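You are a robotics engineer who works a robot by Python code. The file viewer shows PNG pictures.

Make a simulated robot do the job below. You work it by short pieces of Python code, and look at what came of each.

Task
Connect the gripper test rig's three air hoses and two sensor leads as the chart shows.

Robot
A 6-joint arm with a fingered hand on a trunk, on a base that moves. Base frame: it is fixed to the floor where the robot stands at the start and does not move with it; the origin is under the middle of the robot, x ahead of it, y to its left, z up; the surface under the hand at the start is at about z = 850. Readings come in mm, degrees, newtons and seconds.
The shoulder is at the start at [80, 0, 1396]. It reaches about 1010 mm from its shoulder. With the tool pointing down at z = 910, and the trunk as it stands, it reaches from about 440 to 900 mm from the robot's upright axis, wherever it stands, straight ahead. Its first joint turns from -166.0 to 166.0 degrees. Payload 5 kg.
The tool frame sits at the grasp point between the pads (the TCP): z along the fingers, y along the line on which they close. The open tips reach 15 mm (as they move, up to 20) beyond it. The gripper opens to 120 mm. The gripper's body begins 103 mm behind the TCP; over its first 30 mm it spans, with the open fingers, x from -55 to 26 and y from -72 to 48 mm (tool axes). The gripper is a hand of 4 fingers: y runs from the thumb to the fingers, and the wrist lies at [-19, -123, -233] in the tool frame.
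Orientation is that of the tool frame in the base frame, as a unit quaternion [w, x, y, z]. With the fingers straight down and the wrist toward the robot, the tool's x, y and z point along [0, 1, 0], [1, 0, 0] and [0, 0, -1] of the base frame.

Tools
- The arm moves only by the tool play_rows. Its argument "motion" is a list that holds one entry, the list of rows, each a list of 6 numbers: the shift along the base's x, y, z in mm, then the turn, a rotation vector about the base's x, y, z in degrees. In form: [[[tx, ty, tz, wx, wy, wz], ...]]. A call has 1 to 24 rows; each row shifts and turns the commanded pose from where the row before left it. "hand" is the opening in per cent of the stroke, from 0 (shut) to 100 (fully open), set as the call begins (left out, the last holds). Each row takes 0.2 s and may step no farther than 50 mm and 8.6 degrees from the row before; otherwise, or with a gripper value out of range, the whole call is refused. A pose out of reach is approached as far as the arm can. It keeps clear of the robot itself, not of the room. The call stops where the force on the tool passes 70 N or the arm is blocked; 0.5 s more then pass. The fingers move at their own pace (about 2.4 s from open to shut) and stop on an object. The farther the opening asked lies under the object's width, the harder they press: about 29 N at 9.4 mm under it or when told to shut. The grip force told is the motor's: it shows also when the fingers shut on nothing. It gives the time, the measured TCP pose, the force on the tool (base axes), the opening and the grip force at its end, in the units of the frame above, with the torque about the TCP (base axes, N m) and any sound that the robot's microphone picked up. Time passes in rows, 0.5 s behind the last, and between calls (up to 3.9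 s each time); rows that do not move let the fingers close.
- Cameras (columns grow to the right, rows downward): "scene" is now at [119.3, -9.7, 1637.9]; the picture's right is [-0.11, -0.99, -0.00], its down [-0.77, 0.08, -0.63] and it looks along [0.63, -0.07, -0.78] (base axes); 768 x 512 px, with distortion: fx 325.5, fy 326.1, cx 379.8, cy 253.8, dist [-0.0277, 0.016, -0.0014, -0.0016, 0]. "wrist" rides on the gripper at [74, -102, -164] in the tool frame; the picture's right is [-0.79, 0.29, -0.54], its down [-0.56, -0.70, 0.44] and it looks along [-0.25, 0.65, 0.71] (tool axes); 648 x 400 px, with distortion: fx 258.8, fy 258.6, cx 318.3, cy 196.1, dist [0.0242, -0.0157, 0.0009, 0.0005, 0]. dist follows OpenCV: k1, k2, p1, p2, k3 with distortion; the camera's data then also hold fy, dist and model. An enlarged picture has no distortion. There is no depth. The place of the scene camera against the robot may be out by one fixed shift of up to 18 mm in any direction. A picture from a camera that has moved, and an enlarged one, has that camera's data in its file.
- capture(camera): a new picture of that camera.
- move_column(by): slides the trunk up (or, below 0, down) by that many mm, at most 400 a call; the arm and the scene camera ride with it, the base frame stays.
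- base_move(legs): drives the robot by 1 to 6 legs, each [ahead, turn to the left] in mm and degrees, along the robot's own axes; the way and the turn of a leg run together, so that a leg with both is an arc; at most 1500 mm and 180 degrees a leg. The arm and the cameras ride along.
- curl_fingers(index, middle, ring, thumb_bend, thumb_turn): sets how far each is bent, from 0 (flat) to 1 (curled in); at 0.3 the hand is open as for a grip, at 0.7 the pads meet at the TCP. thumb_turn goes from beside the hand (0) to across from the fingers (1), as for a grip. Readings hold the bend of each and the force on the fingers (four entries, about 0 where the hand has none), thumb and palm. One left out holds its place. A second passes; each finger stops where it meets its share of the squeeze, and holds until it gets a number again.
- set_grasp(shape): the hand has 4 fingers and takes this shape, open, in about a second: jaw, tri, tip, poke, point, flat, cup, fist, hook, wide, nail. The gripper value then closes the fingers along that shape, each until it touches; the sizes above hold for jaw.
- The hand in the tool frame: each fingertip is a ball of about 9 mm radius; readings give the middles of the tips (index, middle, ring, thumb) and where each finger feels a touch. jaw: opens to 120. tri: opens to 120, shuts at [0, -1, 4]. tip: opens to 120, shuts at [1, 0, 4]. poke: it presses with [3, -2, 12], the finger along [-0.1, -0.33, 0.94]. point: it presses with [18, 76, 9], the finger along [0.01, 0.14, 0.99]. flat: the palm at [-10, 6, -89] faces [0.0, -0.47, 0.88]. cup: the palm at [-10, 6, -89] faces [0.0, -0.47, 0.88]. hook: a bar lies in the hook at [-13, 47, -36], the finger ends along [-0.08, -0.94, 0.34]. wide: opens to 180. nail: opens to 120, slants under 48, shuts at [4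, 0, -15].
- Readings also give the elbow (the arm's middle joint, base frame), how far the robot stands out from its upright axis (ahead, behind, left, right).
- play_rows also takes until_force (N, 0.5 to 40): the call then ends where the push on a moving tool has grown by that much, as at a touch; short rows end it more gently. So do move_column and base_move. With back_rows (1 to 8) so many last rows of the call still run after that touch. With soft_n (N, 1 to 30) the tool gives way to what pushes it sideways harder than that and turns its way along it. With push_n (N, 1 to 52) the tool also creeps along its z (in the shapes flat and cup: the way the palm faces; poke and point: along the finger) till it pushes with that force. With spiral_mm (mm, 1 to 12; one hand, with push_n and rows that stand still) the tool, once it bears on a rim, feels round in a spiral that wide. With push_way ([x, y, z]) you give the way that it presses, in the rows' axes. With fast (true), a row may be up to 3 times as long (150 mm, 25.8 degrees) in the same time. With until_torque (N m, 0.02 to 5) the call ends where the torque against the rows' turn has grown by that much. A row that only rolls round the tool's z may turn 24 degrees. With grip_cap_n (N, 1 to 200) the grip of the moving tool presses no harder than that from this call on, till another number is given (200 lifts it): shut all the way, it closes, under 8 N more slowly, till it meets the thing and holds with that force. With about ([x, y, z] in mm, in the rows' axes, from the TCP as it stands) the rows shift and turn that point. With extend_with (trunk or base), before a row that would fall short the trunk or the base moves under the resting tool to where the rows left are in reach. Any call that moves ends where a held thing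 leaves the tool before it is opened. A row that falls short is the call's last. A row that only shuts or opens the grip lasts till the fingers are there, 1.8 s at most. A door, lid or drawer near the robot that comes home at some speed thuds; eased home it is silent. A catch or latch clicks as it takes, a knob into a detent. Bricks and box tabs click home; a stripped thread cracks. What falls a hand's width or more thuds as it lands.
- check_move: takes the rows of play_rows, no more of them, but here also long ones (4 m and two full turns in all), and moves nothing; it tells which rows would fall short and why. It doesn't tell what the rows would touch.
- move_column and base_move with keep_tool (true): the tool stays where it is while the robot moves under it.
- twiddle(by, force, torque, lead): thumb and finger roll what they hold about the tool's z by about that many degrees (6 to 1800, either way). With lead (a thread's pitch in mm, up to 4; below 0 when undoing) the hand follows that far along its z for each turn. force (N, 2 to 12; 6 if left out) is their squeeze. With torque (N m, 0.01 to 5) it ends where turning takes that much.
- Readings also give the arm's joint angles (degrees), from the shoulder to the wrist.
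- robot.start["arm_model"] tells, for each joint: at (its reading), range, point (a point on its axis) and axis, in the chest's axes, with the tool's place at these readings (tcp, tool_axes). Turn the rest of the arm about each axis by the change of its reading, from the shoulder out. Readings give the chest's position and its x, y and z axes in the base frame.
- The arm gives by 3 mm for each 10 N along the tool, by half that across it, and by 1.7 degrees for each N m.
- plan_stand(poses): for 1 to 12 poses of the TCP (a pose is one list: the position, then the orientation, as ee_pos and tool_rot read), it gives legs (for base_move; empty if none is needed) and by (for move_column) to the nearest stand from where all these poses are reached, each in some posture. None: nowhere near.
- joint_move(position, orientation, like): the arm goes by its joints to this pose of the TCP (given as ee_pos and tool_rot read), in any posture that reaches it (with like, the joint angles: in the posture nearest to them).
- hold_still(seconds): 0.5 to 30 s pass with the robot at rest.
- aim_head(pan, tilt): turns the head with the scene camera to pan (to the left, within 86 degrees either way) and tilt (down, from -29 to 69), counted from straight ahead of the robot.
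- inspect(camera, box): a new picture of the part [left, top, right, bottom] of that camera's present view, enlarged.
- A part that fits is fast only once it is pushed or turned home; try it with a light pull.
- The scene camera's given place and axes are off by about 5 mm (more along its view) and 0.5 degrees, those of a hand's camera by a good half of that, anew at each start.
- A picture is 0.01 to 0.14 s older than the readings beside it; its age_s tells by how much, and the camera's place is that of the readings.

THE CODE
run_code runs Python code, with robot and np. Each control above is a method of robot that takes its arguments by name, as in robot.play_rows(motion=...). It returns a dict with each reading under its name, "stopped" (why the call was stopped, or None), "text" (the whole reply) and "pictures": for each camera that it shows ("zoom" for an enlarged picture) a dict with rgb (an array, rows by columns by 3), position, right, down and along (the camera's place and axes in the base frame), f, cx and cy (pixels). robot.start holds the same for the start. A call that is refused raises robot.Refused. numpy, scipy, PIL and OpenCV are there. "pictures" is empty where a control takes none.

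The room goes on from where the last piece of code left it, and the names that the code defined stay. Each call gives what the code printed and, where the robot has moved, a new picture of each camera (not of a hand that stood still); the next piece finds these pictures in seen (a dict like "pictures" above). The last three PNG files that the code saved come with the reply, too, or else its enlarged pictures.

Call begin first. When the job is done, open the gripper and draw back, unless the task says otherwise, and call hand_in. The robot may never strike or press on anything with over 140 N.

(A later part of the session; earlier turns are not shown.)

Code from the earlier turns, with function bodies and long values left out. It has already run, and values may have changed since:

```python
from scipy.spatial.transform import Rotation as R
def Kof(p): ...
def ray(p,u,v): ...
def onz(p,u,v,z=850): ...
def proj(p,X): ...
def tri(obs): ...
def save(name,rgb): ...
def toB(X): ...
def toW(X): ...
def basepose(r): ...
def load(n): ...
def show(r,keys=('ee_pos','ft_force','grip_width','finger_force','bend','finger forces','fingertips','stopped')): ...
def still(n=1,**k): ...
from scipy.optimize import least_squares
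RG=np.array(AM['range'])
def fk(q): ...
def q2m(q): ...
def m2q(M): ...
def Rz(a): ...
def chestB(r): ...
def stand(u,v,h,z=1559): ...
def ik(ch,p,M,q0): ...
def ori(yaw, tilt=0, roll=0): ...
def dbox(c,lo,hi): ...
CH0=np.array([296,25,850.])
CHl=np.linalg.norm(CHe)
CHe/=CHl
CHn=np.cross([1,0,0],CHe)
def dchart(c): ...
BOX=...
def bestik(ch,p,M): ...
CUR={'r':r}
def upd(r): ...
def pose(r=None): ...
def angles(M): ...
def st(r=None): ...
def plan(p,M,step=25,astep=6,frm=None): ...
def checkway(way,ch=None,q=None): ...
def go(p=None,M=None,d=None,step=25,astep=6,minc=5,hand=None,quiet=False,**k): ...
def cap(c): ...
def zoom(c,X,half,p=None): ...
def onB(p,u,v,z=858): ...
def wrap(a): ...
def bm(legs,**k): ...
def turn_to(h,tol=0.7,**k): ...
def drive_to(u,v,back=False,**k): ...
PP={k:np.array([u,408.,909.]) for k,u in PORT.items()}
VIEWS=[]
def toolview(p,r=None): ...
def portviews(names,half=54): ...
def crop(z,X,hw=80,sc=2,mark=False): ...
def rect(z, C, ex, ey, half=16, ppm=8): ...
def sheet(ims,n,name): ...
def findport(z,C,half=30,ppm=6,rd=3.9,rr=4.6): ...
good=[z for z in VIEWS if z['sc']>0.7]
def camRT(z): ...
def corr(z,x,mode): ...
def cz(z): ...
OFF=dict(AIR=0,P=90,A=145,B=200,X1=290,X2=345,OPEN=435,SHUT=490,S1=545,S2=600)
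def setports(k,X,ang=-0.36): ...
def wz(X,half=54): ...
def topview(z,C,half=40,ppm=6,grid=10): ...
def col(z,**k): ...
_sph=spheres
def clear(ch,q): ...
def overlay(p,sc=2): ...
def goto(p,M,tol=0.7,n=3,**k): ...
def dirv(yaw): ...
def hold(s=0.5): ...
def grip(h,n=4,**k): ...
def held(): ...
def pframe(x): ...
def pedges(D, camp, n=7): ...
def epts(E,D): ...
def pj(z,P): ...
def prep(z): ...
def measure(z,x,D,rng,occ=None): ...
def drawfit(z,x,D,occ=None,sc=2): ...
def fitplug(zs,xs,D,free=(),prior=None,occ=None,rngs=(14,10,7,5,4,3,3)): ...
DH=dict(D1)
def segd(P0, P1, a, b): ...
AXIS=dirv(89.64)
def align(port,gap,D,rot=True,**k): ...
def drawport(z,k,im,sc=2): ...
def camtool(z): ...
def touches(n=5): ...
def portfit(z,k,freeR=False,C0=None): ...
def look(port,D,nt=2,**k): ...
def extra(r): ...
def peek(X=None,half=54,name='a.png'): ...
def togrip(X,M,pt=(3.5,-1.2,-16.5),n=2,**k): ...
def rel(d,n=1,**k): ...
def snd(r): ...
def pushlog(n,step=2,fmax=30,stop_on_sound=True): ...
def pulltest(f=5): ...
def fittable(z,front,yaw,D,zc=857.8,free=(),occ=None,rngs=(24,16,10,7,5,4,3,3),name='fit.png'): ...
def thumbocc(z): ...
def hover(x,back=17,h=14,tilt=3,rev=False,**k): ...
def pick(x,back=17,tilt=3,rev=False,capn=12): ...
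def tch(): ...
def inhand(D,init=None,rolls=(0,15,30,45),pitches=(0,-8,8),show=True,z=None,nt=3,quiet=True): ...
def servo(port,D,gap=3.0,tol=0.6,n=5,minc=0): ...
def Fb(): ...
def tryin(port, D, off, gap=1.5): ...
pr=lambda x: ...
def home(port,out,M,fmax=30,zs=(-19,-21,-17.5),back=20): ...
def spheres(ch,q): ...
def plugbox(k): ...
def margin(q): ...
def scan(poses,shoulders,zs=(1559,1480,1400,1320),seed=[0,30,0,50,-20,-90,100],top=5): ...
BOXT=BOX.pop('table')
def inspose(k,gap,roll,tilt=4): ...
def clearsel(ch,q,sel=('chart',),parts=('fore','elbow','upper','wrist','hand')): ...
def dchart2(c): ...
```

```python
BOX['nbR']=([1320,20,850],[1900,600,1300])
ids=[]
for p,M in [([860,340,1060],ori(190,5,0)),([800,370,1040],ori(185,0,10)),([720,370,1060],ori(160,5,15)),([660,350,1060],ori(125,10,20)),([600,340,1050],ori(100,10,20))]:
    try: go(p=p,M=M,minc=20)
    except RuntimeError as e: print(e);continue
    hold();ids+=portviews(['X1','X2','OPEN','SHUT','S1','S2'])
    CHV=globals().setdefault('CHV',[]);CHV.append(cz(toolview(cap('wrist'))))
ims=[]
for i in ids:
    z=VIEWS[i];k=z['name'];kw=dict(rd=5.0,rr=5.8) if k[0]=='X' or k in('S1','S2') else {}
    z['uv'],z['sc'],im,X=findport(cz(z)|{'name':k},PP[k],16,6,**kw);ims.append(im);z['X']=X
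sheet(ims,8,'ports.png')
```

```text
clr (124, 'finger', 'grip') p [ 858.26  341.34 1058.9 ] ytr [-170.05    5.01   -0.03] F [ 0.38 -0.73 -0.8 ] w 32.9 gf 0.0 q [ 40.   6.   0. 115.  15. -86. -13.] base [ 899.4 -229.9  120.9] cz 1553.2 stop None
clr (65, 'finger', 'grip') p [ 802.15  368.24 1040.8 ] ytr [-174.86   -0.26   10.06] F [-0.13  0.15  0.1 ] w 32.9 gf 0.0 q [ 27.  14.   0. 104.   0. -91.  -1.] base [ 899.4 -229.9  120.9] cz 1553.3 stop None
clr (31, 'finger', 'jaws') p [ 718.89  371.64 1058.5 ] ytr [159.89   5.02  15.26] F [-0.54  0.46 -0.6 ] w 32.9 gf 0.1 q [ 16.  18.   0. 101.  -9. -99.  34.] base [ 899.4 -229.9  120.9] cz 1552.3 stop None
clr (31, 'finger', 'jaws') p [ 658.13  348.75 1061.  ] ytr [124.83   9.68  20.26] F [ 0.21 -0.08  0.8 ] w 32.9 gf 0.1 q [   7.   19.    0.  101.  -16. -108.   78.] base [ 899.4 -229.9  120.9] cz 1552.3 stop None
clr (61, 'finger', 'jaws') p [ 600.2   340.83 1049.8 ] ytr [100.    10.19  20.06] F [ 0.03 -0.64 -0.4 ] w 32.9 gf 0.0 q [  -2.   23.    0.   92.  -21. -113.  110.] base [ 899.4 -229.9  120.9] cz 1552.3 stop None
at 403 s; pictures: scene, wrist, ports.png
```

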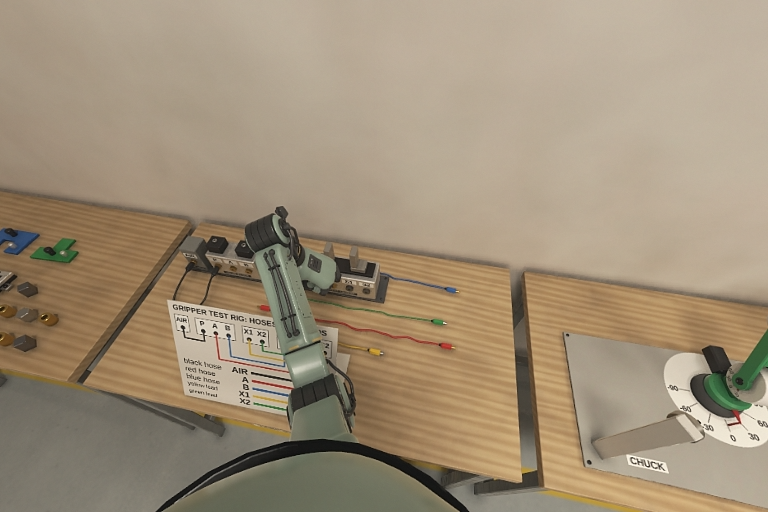

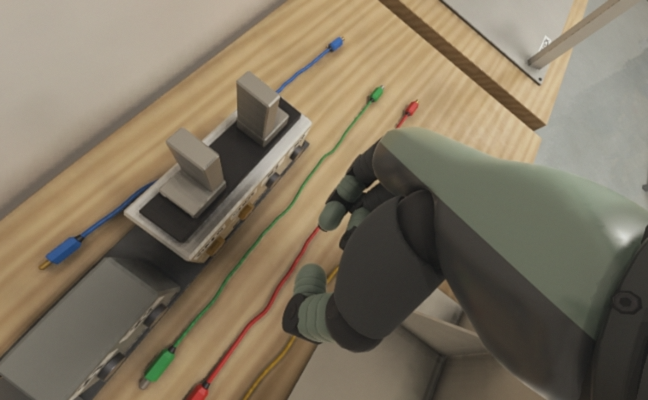

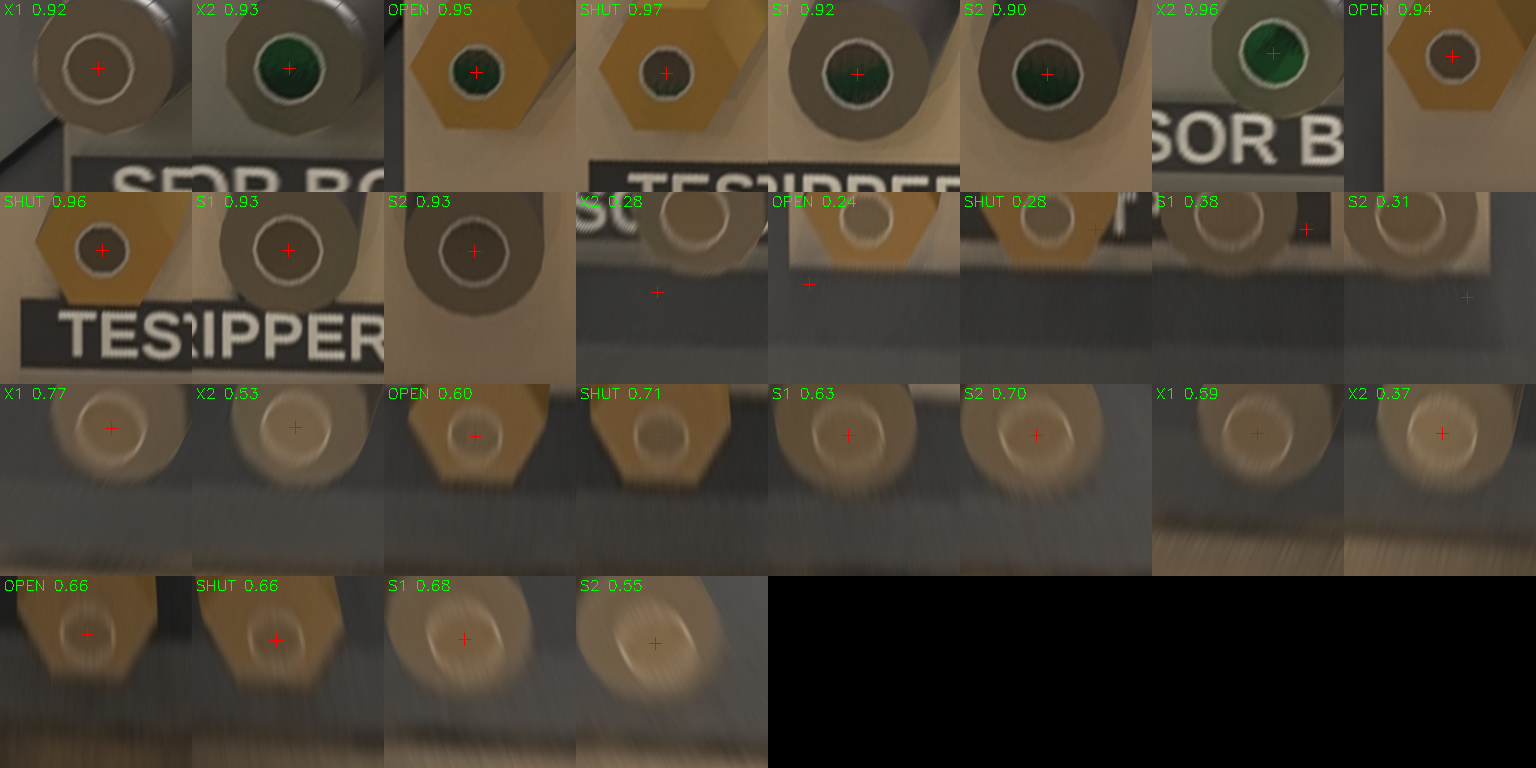

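```python
gv=[VIEWS[i] for i in ids if VIEWS[i]['sc']>0.5]
def rowfit(gv,ref):
    def f(x):
        res=[];e_=dirv(x[3])
        for z in gv:
            c=cz(z);o,d=ray(c,*z['uv']);X=toW(x[:3]+e_*(OFF[z['name']]-OFF[ref]));e=(X-o)-d*((X-o)@d);res+=[e@c['right'],e@c['down']]
        return np.array(res)
    s=least_squares(f,np.r_[PP[ref],-.36]);cov=np.linalg.inv(s.jac.T@s.jac)*np.mean(s.fun**2)
    print(ref,s.x,'+-',np.sqrt(np.diag(cov)),'rms',np.sqrt(np.mean(s.fun**2)),'was',PP[ref]);return s.x
x=rowfit(gv,'SHUT')
for k in ['X1','X2','OPEN','SHUT','S1','S2']:
    X,e=tri([(cz(z),*z['uv']) for z in gv if z['name']==k]);print(k,toB(X)-PP[k],np.array(e))
```

```text
SHUT [623.23 414.33 913.07  -0.43] +- [0.11 0.12 0.24 0.05] rms 0.4056292767712239 was [624.49 413.49 910.6 ]
X1 [0.16 0.42 4.25] [0.27 0.27 0.08]
X2 [-0.49  1.18  2.86] [0.82 1.22 0.41]
OPEN [-1.05  0.87  2.53] [0.52 1.24 0.33 0.52]
SHUT [-1.23  0.8   2.49] [0.4  1.13 0.35 0.55]
S1 [-1.32  0.81  2.46] [0.27 0.94 0.28 0.53]
S2 [-1.44  0.69  2.61] [0.21 0.77 0.16 0.52]
at 403 s; pictures: none, as the robot has not moved
```

```python
allv=good+gv
def f(x):
    res=[];e_=dirv(x[9])
    for z in allv:
        c=corr(z,x,1);o,d=ray(c,*z['uv']);X=toW(x[6:9]+e_*OFF[z['name']]);e=(X-o)-d*((X-o)@d);res+=[e@c['right'],e@c['down']]
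    return np.r_[res,x[:3]/10,x[3:6]/1]
s=least_squares(f,np.r_[CAL1[:6],PP['AIR'],-.36]);e=s.fun[:-6];cov=np.linalg.inv(s.jac.T@s.jac)*np.mean(e**2)
print(s.x,np.sqrt(np.diag(cov)),'rms',np.sqrt(np.mean(e**2)),'old',CAL1[:6]);CALG=s.x.copy()
go(p=[760,340,1080],M=ori(150,5,10))
go(p=[960,450,1000],M=ori(180,3,0))
col(1450,keep_tool=True)
go(p=[1000,500,920],M=ori(180,3,0))
hold();B0=np.array([1000,508,858.]);za=wz(B0,80)
save('top.png',topview(za,B0,50,5))
```

```text
[  1.33  -0.2    0.08   0.69   0.32   0.08 133.7  415.34 911.54  -0.13] [0.42 0.46 0.47 0.07 0.07 0.04 0.15 0.2  0.3  0.03] rms 0.4719389022345087 old [ 2.42 -0.83 -0.23  0.53  0.16  0.37]
clr (67, 'fore', 'chart') p [ 760.3   339.98 1083.6 ] ytr [149.97   5.08  10.27] F [-0.22  1.01 -0.5 ] w 32.9 gf 0.0 q [  17.   13.    0.  113.  -16. -103.   40.] base [ 899.4 -229.9  120.9] cz 1552.7 stop None
clr (99, 'finger', 'jaws') p [960.12 450.58 994.3 ] ytr [-179.92    3.06   -0.32] F [0.39 0.47 0.7 ] w 32.9 gf 0.2 q [ 46.  18.   0.  86.  12. -69. -15.] base [ 899.4 -229.9  120.9] cz 1553.4 stop None
p [960.29 450.99 994.8 ] ytr [179.97   3.1   -0.43] F [-0.33  0.38  0.1 ] w 32.9 gf 0.0 q [ 46.  22.   0.  98.  12. -84. -12.] base [ 899.4 -229.9  120.9] cz 1452.3 stop None
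clr (78, 'finger', 'wall') p [999.1 497.6 918.5] ytr [179.99   2.99   0.51] F [-0.05  0.36  0.1 ] w 32.9 gf 0.0 q [ 49.  28.   0.  76.  14. -69. -17.] base [ 899.4 -229.9  120.9] cz 1452.3 stop None
at 412 s; pictures: scene, wrist, top.png
```

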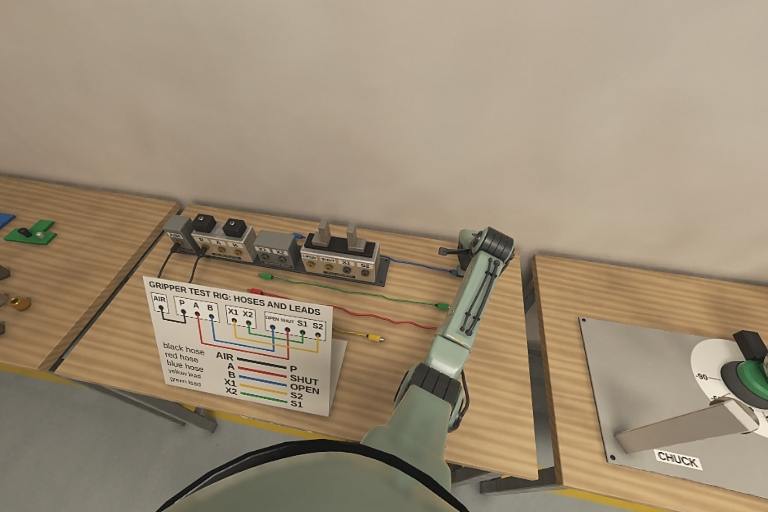

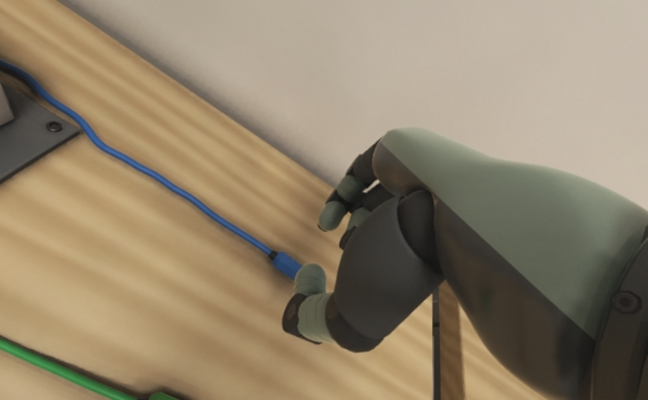

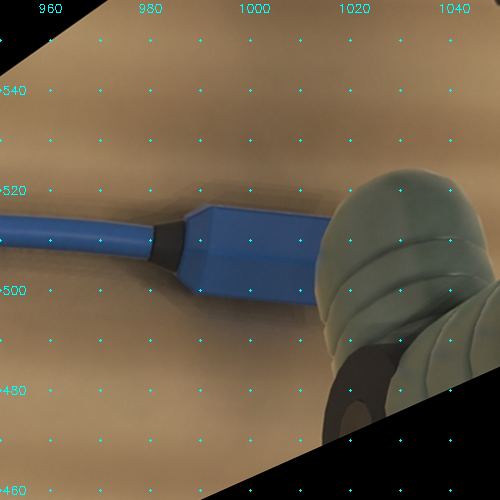

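```python
CAL1=CALG.copy();setports('AIR',CALG[6:9],CALG[9]);AXIS=dirv(90+CALG[9])
_c=[cz(z) for z in VIEWS if z['name'] in('AIR','OPEN')]
CMc=R.from_matrix([z['tM'].T@camRT(z)[0] for z in _c]).mean().as_matrix();CTc=np.mean([(z['position']-z['tp'])@z['tM'] for z in _c],0);print(CTc)
x=np.array([1019.7,505.5,857.8,-5,0,0])
hover(x,back=14,h=22,rev=True)
z1=wz([1005,507,858],54)
x,_=fittable(z1,x[:2],x[3],DH,occ=thumbocc(z1),rngs=(20,14,10,7,5,4,3,3))
```

```text
[  71.83 -101.07 -164.74]
pinch err [ 0.    1.43 -0.72]
p [1008.21  509.82  862.8 ] ytr [174.78   2.69  -0.47] F [0.01 0.14 0.1 ] w 32.9 gf 0.1 q [ 48.  28.   0.  65.  11. -58. -14.] base [ 899.4 -229.9  120.9] cz 1452.3 stop None
table fit [1018.92  505.99  857.75   -5.52   -0.19    6.82] score 63
at 415 s; pictures: scene, wrist, fit.png
```

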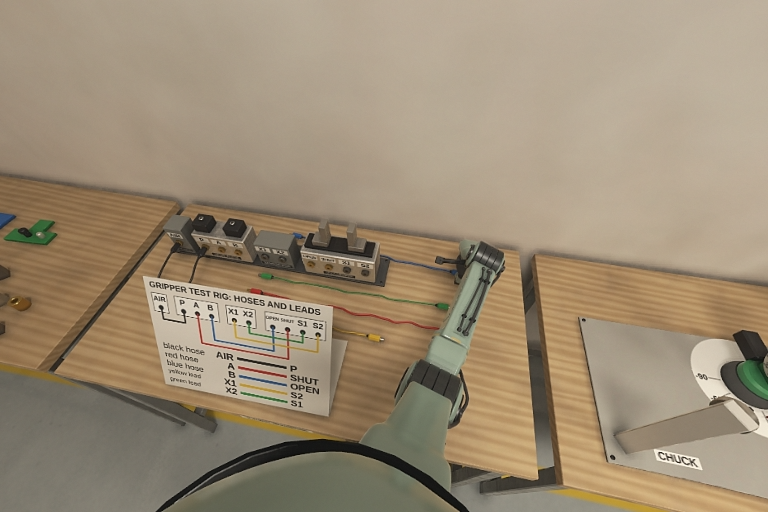

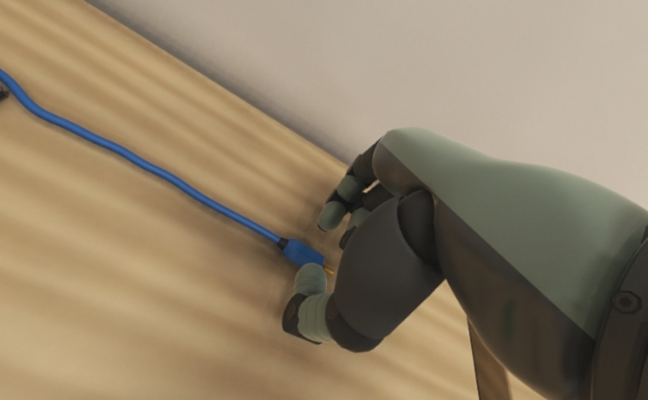

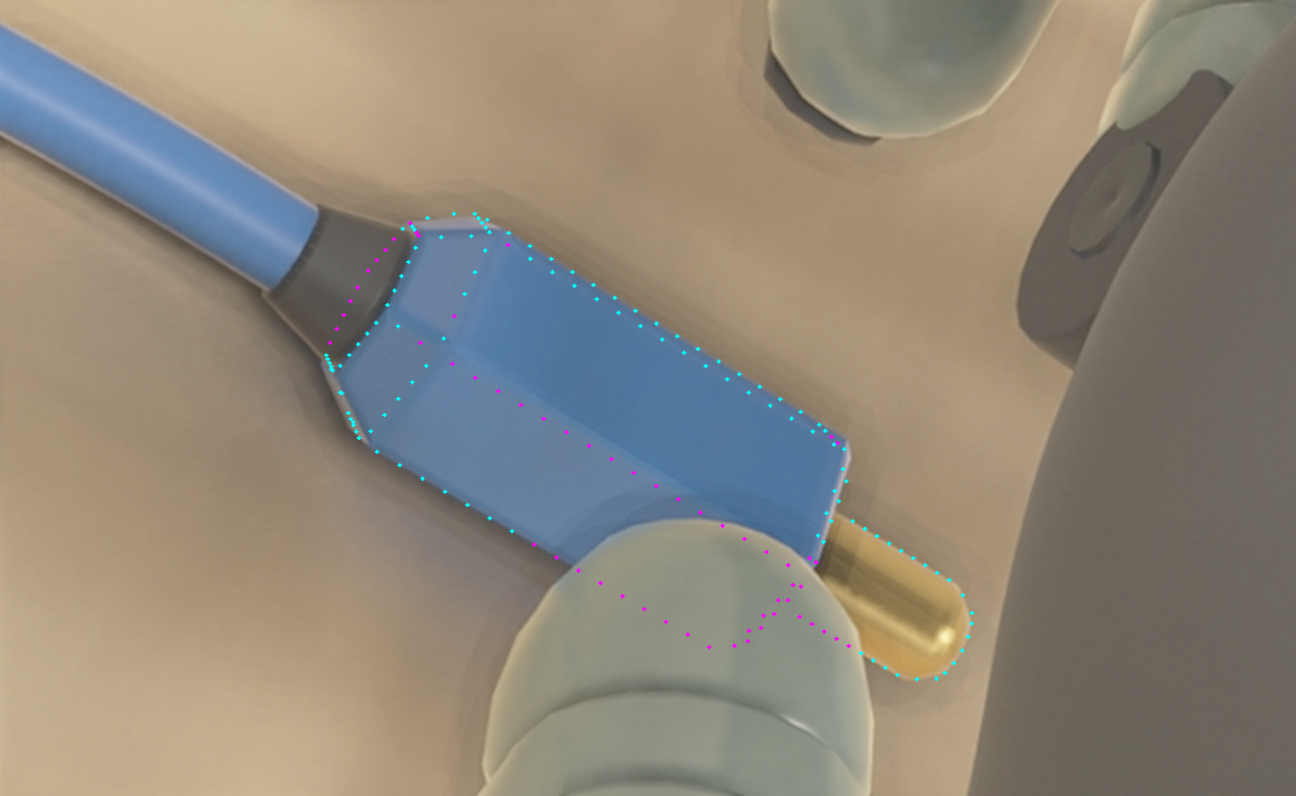

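```python
pick(x,back=14,rev=True)
go(p=[1060,540,920],M=ori(178,3,-5),step=15);tch()
go(p=[1130,545,1000],M=ori(178,0,-20),step=15);tch()
go(p=[1130,530,1150],M=ori(175,0,-35),step=15);tch()
```

```text
pinch err [-0.03 -0.35 -0.55]
p [1007.74  507.16  850.7 ] ytr [174.8    2.99   0.29] F [ 0.06 -0.22 -0.5 ] w 32.9 gf 0.1 q [ 48.  29.   0.  63.  12. -56. -14.] base [ 899.4 -229.9  120.9] cz 1452.3 stop None
clr (23, 'tip', 'table') p [1007.97  510.54  843.8 ] ytr [174.64   3.19   0.12] F [-0.23 -1.26  2.1 ] w 31.3 gf 0.1 q [ 48.  29.   0.  61.  12. -54. -15.] base [ 899.4 -229.9  120.9] cz 1453.3 stop stopped in row 8: the force on the tool changed by as much as was asked; the commanded pose now lies on the row's line, as far along as the tool got
[2.8, 0.0, 0.0, 0.0, 0.1, 0.1] [[7.8, 20.2, -4.5], None, None, None]
w 12.6 gf 5.0 ff [5.8, 0.0, 0.1, 0.0, 4.8, 0.1] tips [[6.1, 14.8, -15.1], [-11.0, -3.2, -67.2], [2.5, -19.5, -17.4]] F [0.19 0.7  2.5 ] None
w 12.6 gf 12.1 ff [10.5, 0.0, 0.1, 0.0, 9.2, 0.1] tips [[5.1, 12.7, -14.5], [-11.6, -3.3, -68.9], [3.1, -17.8, -17.3]] F [0.53 0.46 1.5 ] None
[[4.7, 8.4, -13.3], None, None, [3.2, -11.3, -14.5]]
p [1009.42  509.95  842.8 ] ytr [174.65   3.1    0.34] F [0.53 0.46 1.5 ] w 12.6 gf 12.1 q [ 48.  29.   0.  61.  12. -54. -15.] base [ 899.4 -229.9  120.9] cz 1453.3 stop None
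clr (32, 'tip', 'table') p [1007.78  508.78  858.  ] ytr [174.65   3.1    0.34] F [ 0.3 -0.8 -0.1] w 12.4 gf 12.1 q [ 48.  29.   0.  64.  11. -57. -14.] base [ 899.4 -229.9  120.9] cz 1453.3 stop None
[9.4, 0.0, 0.0, 0.0, 8.5, 0.1] [[5.2, 6.9, -15.1], None, None, [3.0, -11.3, -14.0]]
clr (47, 'finger', 'wall') p [1059.7   540.41  922.4 ] ytr [177.79   3.1   -5.31] F [-0.21  0.08 -1.5 ] w 12.2 gf 11.8 q [ 53.  34.   0.  64.  18. -59. -23.] base [ 899.4 -229.9  120.9] cz 1452.4 stop None
   w 12.2 [9.4, 0.0, 0.1, 0.0, 8.5, 0.1] [[4.9, 6.6, -14.9], None, None, [3.5, -11.6, -14.4]]
clr (48, 'finger', 'wall') p [1130.9   545.46  997.8 ] ytr [178.34  -0.3  -20.05] F [0.53 0.46 0.3 ] w 8.4 gf 12.4 q [ 60.  31.   0.  74.  28. -54. -33.] base [ 899.4 -229.9  120.9] cz 1452.4 stop None
   w 8.4 [8.8, 0.1, 0.0, 0.0, 9.6, 0.0] [[4.7, 4.9, -13.5], None, None, [6.7, -11.8, -13.0]]
clr (58, 'finger', 'wall') p [1127.21  530.4  1150.  ] ytr [174.75   0.47 -35.01] F [0.33 0.69 0.  ] w 8.2 gf 11.7 q [ 62.  28.   0.  96.  29. -57. -25.] base [ 899.4 -229.9  120.9] cz 1452.4 stop None
   w 8.2 [8.9, 0.0, 0.0, 0.0, 9.8, 0.0] [[5.1, 4.8, -14.4], None, None, [6.1, -11.3, -12.2]]
at 431 s; pictures: scene, wrist
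```

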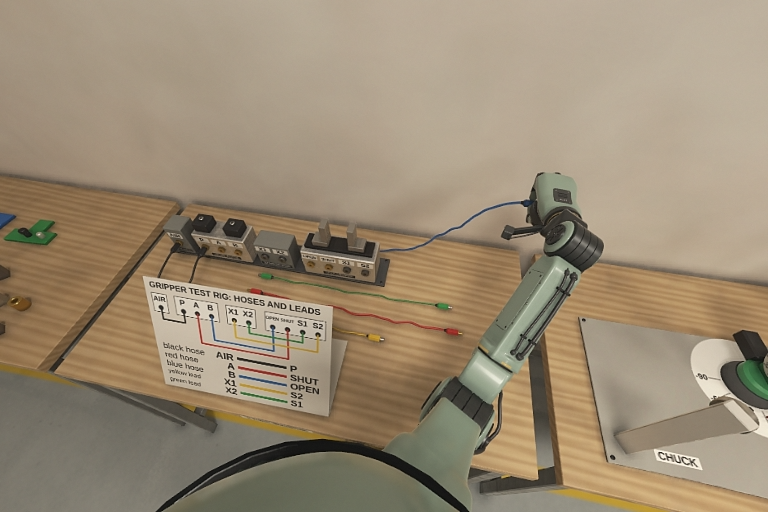

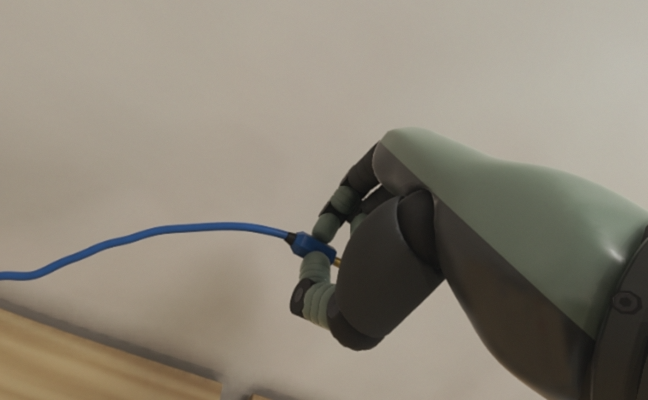

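```python
go(p=[1150,500,1250],M=ori(172,-20,-45),step=15);tch()
go(p=[1160,470,1320],M=ori(170,-30,-50),step=15);tch()
save('a.png',robot.inspect(camera='scene',box=[350,120,590,360])['pictures']['zoom']['rgb'])
```

```text
clr (91, 'finger', 'wall') p [1151.84  501.06 1249.4 ] ytr [172.16 -20.45 -45.21] F [ 0.31  0.4  -0.8 ] w 7.4 gf 12.2 q [ 56.  25.   0. 112.   0. -53. -15.] base [ 899.4 -229.9  120.9] cz 1452.4 stop None
   w 7.4 [9.3, 0.1, 0.1, 0.0, 10.4, 0.0] [[4.2, 5.0, -14.3], None, None, [5.1, -10.9, -13.4]]
clr (128, 'finger', 'wall') p [1160.26  466.84 1319.  ] ytr [169.91 -30.11 -49.98] F [-0.03  0.64 -0.9 ] w 7.4 gf 12.5 q [ 52.  26.   0. 119. -15. -55. -10.] base [ 899.4 -229.9  120.9] cz 1452.4 stop None
   w 7.4 [9.1, 0.0, 0.1, 0.0, 10.4, 0.0] [[5.3, 5.1, -12.6], None, None, [6.0, -11.2, -11.9]]
at 436 s; pictures: scene, wrist, a.png
```

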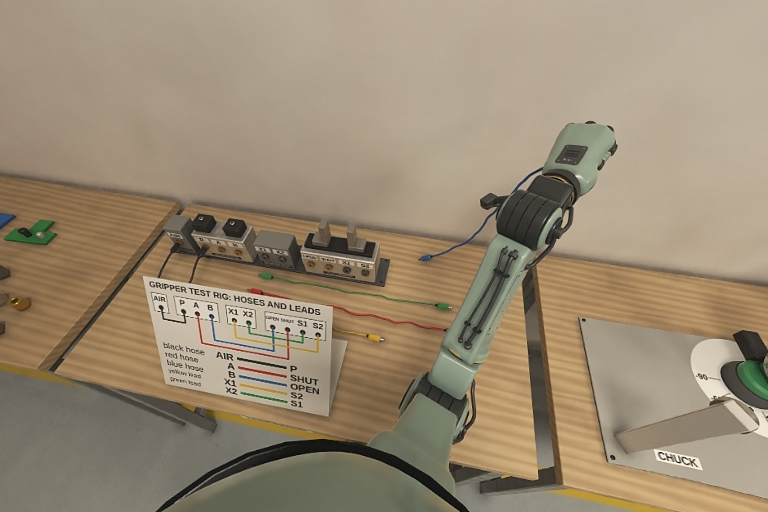

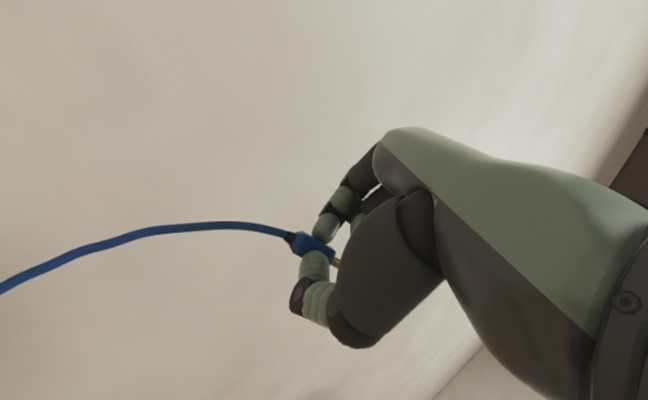

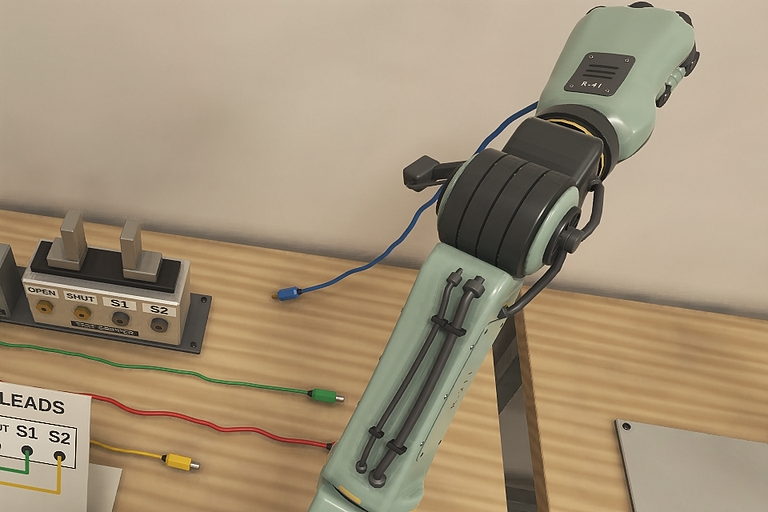

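```python
def put(minc=-12):
    r=go(d=[0,0,-30],step=2,minc=minc,until_force=2.5)
    r=grip(26,5)
    go(d=[0,0,45],step=10,minc=minc)
col(1556,keep_tool=True)
go(p=[1110,310,1200],M=ori(145,-20,-35),step=15);tch()
go(p=[1030,180,1020],M=ori(120,-5,-15),step=15);tch()
go(p=[950,115,865],M=ori(102,3,0),step=12);tch()
save('a.png',robot.inspect(camera='scene',box=[350,230,590,470])['pictures']['zoom']['rgb'])
```

```text
p [1159.71  469.14 1317.6 ] ytr [169.86 -30.12 -50.03] F [-0.1   0.57 -0.5 ] w 7.3 gf 12.2 q [ 52.  16.   0. 113. -20. -40.  -3.] base [ 899.4 -229.9  120.9] cz 1556.0 stop None
clr (165, 'finger', 'wall') p [1108.87  307.54 1201.7 ] ytr [145.08 -19.7  -34.75] F [ 0.56 -0.04 -0.2 ] w 7.3 gf 11.7 q [ 43.  -2.   0. 128. -43. -64.  18.] base [ 899.4 -229.9  120.9] cz 1556.0 stop None
   w 7.3 [9.5, 0.1, 0.1, 0.1, 11.0, 0.0] [[5.6, 5.4, -13.1], None, None, [6.1, -9.8, -11.0]]
clr (128, 'cam', 'chart') p [1030.86  179.85 1021.  ] ytr [120.2   -5.34 -15.3 ] F [-0.08 -0.21 -1.1 ] w 7.3 gf 12.0 q [ 34. -17.   0. 124. -46. -79.  53.] base [ 899.4 -229.9  120.9] cz 1556.0 stop None
   w 7.3 [9.4, 0.1, 0.0, 0.0, 11.1, 0.0] [[4.8, 6.2, -12.7], None, None, [5.0, -10.8, -11.0]]
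clr (51, 'tip', 'table') p [1031.56  180.72 1019.6 ] ytr [119.66  -5.15 -14.82] F [-0.84  0.2  -0.4 ] w 7.3 gf 11.6 q [ 34. -17.   0. 124. -45. -80.  53.] base [ 899.4 -229.9  120.9] cz 1556.0 stop None
   w 7.3 [9.5, 0.0, 0.0, 0.1, 11.0, 0.1] [[4.5, 6.4, -12.4], None, None, [5.1, -10.4, -10.7]]
at 447 s; pictures: scene, wrist, a.png
```

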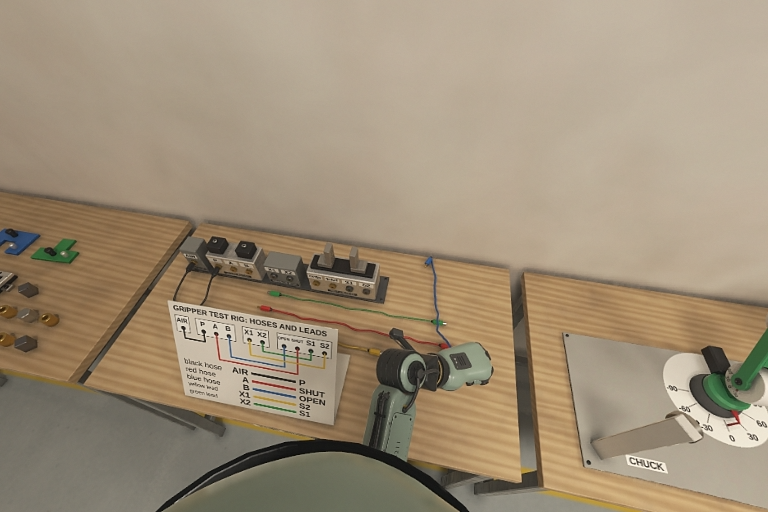

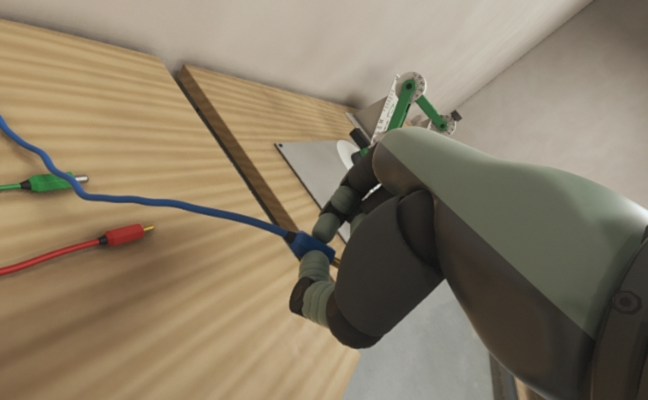

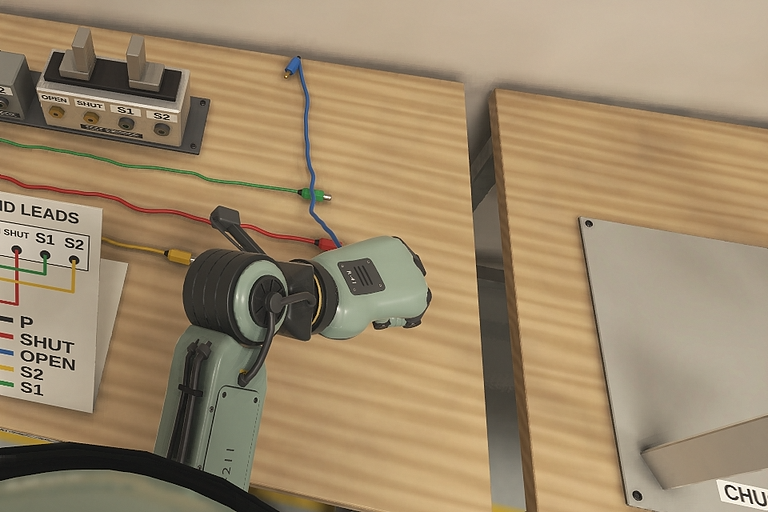

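```python
extra(CUR['r']);print(CUR['r']['elbow'],toB(CUR['r']['elbow']))
rows,way=plan([950,115,865],ori(102,3,0),12)
print(robot.check_move(motion=[rows])['text'])
```

```text
['wrist_torque: [-0.01, 0.03, 0.0]', 'finger forces: [9.5, 0.0, 0.0, 0.1, 11.0, 0.1]', 'touch: [[4.5, 6.4, -12.4], -, -, [5.1, -10.4, -10.7]]', "out of reach, approached as far as the arm can: row 1 (row 1: the arm would meet the robot's body; short by 10.0 mm and 1.0 degrees)"]
[919.8, -995.1, 1159.7] [ 857.44 -244.96 1159.7 ]
would fall short: row 1, 2, 3, 4, 5, 6, 7, 8, 9, 10, 11, 12, 13, 14, 15, 16 (row 1: the arm would meet the robot's body; short by 12.0 mm and 1.0 degrees; no clear posture reaches the last pose from here; it does with the base 100.0 mm ahead and 0.0 to the left; it does with the tool turned by [-14.0, -4.0, -1.0] degrees about the base axes; with extend_with the robot looks for a place from which the rows are in reach)
fingertips at the last pose, as now bent (base frame): [[1239.0, -788.0, 878.0], [1216.0, -797.0, 931.0], [1203.0, -815.0, 939.0], [1214.0, -775.0, 879.0]]
at 447 s; pictures: scene, wrist
```

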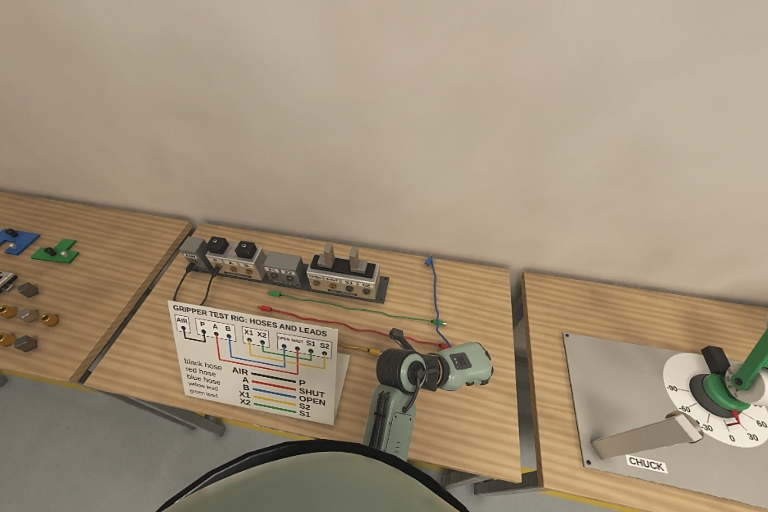

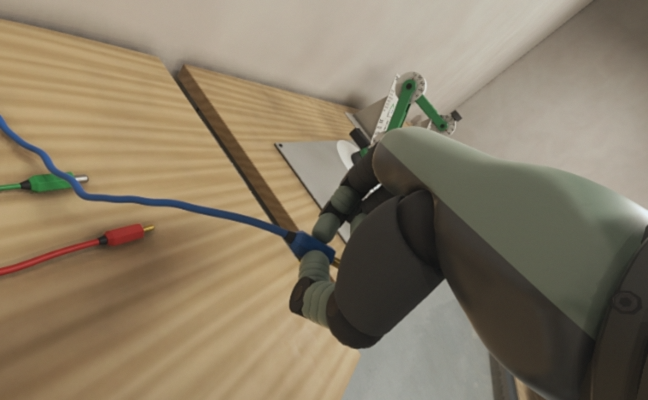

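```python
RG[1,0]=-13
_go=go
def go(*a,**k):
    r=_go(*a,**k)
    if 'out of reach' in r['text'] or 'fell short' in r['text']:
        extra(r);raise RuntimeError('fell short')
    return r
bm([[-220,0]],keep_tool=True);st()
go(p=[1090,110,960],M=ori(117,0,-5),step=12);tch()
go(p=[1120,70,870],M=ori(115,3,0),step=12);tch()
save('a.png',robot.inspect(camera='scene',box=[330,190,570,430])['pictures']['zoom']['rgb'])
```

```text
p [1029.56  181.63 1020.6 ] ytr [119.62  -4.8  -14.95] F [ 0.48 -0.24 -0.3 ] w 7.3 gf 12.7 q [ 18.  11.   0.  94. -51. -90.  65.] base [1014.6 -415.6  121.2] cz 1557.3 stop None
clr (135, 'cam', 'chart') p [1091.11  108.45  958.9 ] ytr [117.21   0.08  -5.3 ] F [0.55 0.74 0.5 ] w 7.3 gf 12.1 q [ 31.  -1.   0. 103. -37. -82.  62.] base [1014.4 -415.5  121.2] cz 1557.3 stop None
   w 7.3 [9.4, 0.0, 0.0, 0.0, 11.1, 0.1] [[4.9, 6.1, -13.1], None, None, [4.4, -9.9, -10.9]]
clr (56, 'tip', 'table') p [1116.32   68.72  868.3 ] ytr [114.79   3.16   0.21] F [-0.23 -0.2   0.2 ] w 7.3 gf 12.1 q [ 39.  -5.   0.  94. -31. -68.  65.] base [1014.4 -415.5  121.2] cz 1557.3 stop None
   w 7.3 [9.5, 0.0, 0.0, 0.0, 11.0, 0.0] [[5.1, 5.4, -12.8], None, None, [5.4, -10.3, -10.7]]
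at 456 s; pictures: scene, wrist, a.png
```

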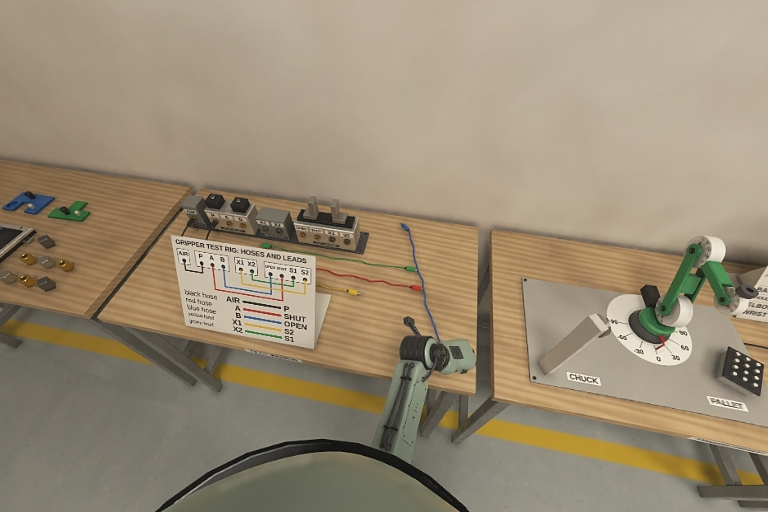

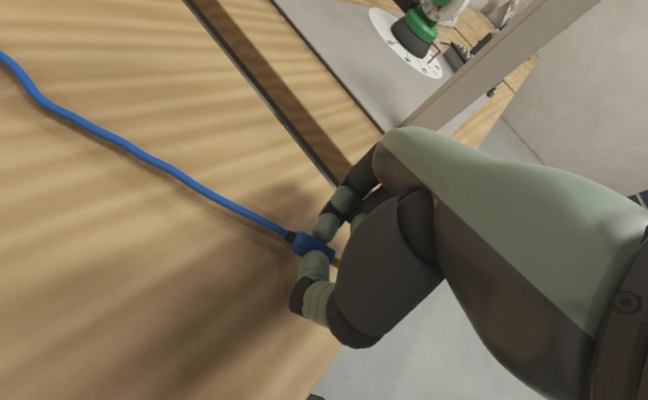

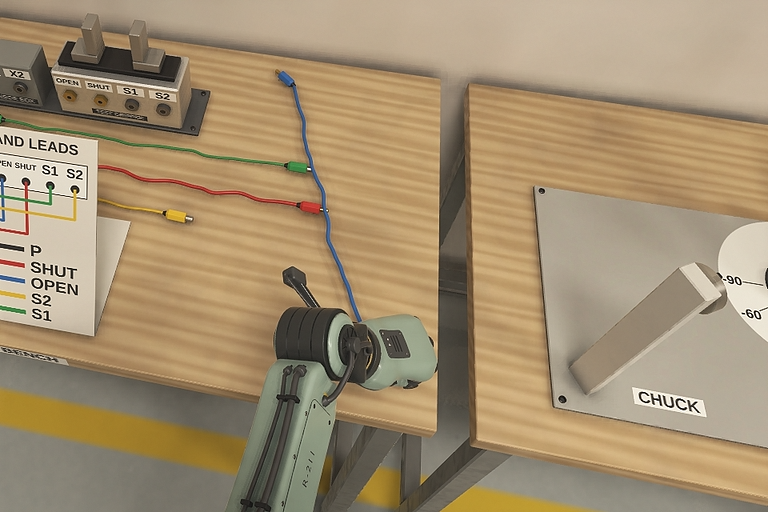

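```python
go(p=[1135,32,862],step=8)
put()
go(p=[1100,150,1000],M=ori(130,3,0),step=20)
bm([[260,0]]);st()
col(1440,keep_tool=True)
go(p=[940,500,940],M=ori(140,3,0),step=20)
hold();B0=np.array([920,560,858.]);za=wz(B0,80)
save('top.png',topview(za,B0,50,5))
```

```text
clr (48, 'tip', 'table') p [1137.14   32.33  863.2 ] ytr [114.79   3.16   0.21] F [ 0.03  0.42 -0.7 ] w 7.3 gf 12.1 q [ 44. -10.   0.  97. -30. -65.  61.] base [1014.4 -415.5  121.2] cz 1557.3 stop None
clr (20, 'tip', 'table') p [1136.75   33.84  847.6 ] ytr [114.69   3.09   0.12] F [-0.32  0.52  0.1 ] w 8.3 gf 12.4 q [ 43.  -9.   0.  94. -31. -62.  63.] base [1014.4 -415.5  121.2] cz 1557.3 stop stopped in row 10: the force on the tool changed by as much as was asked; the commanded pose now lies on the row's line, as far along as the tool got
w 32.0 gf 0.0 ff [0.0, 0.0, 0.1, 0.0, 0.0, 0.0] tips [[4.0, 25.2, -15.3], [-10.8, -4.0, -55.8], [1.6, -25.8, -17.9]] F [-1.23 -0.41 -0.5 ] None
clr (43, 'tip', 'table') p [1136.45   32.52  894.2 ] ytr [114.69   3.09   0.12] F [-0.35  0.09  0.2 ] w 32.0 gf 0.2 q [ 44. -10.   0. 103. -29. -69.  59.] base [1014.4 -415.5  121.2] cz 1557.3 stop None
clr (92, 'tip', 'table') p [1101.99  152.8   997.8 ] ytr [130.39   2.59   0.18] F [ 0.18 -0.51 -0.1 ] w 32.0 gf 0.1 q [ 39.   4.   0. 105. -22. -80.  41.] base [1014.4 -415.5  121.2] cz 1555.7 stop None
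time_s: 472.4
ee_pos: [1408.2, -610.0, 997.7]
tool_rot: [-0.018, 0.712, 0.702, 0.017]
ft_force: [-0.2, 0.3, -0.5]
wrist_torque: [-0.01, 0.01, -0.03]
grip_width: 32.0
finger_force: 0.1
shape: nail
bend: [0.71, 0.93, 0.95, 0.48, 1.0]
finger forces: [0.0, 0.1, 0.1, 0.1, 0.0, 0.0]
fingertips: [[4.0, 25.2, -15.3], [-10.8, -4.0, -55.8], [-32.8, -8.1, -65.1], [1.6, -25.8, -17.9]]
joint angles: [39.1, 4.2, 0.0, 105.3, -22.2, -79.8, 41.0]
elbow: [1033.5, -858.3, 1154.2]
trunk travel left (down, up): [-835.0, 5.0]
robot x, y, heading: [970.7, -981.4, 79.8]
stands out: [504.0, 296.0, 338.0, 443.0]
chest position: [968.5, -981.2, 1557.0]
chest axes: [[0.1718, 0.9851, 0.0], [-0.9851, 0.1718, 0.0001], [0.0001, 0.0, 1.0]]
head pan, tilt: [-20.0, 51.9]
stops so far: 2, the hardest at 76 N
stopped in leg 1: the robot was blocked (the scanner: something stands in the base's way); the commanded pose is now the measured one
Traceback (most recent call last):
  File "code78", line 5, in <module>
    bm([[260,0]]);st()
    ~~^^^^^^^^^^^
  File "code17", line 7, in bm
    if r['stopped']: print(r['text']);raise RuntimeError('base stopped')
                                      ^^^^^^^^^^^^^^^^^^^^^^^^^^^^^^^^^^
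RuntimeError: base stopped
at 472 s; pictures: scene, wrist
```

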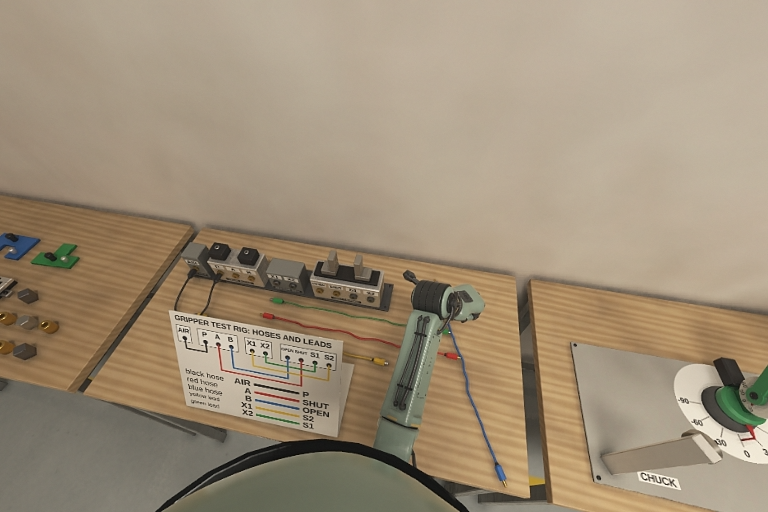

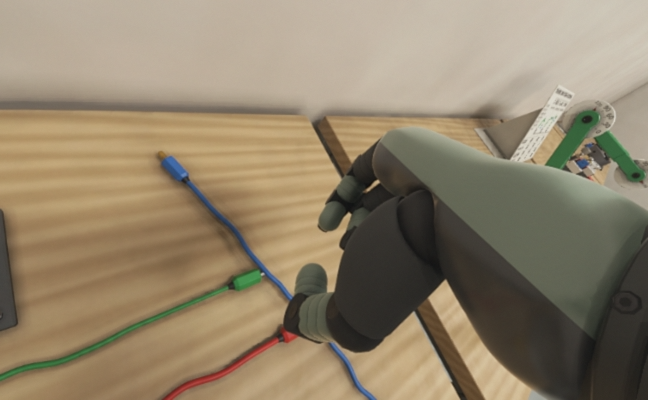

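```python
st()
B0=onB(cz(seen['wrist']),173,168);print(B0)
col(1440,keep_tool=True)
go(p=[B0[0]+15,B0[1]-30,920],M=ori(125,3,0),step=20)
hold();za=wz(B0,80)
save('top.png',topview(za,B0,40,5))
```

```text
p [971.26 366.5  997.7 ] ytr [130.39   2.84   0.1 ] F [-0.35  0.09 -0.5 ] w 32.0 gf 0.1 q [ 39.   4.   0. 105. -22. -80.  41.] base [ 886.7 -201.1  121. ] cz 1557.0 stop stopped in leg 1: the robot was blocked (the scanner: something stands in the base's way); the commanded pose is now the measured one
[933.14 542.53 858.  ]
p [971.4  366.49 998.2 ] ytr [130.39   2.84   0.1 ] F [0.1  0.49 0.2 ] w 32.0 gf 0.1 q [ 39.  11.   0. 118. -22. -98.  34.] base [ 886.7 -201.1  121. ] cz 1436.9 stop None
clr (79, 'elbow', 'chart') p [945.04 510.47 920.8 ] ytr [125.04   2.99   0.24] F [-0.42  0.03  0.4 ] w 32.0 gf 0.0 q [ 33.  26.   0.  81. -27. -82.  52.] base [ 886.7 -201.1  121. ] cz 1437.0 stop None
at 477 s; pictures: scene, wrist, top.png
```

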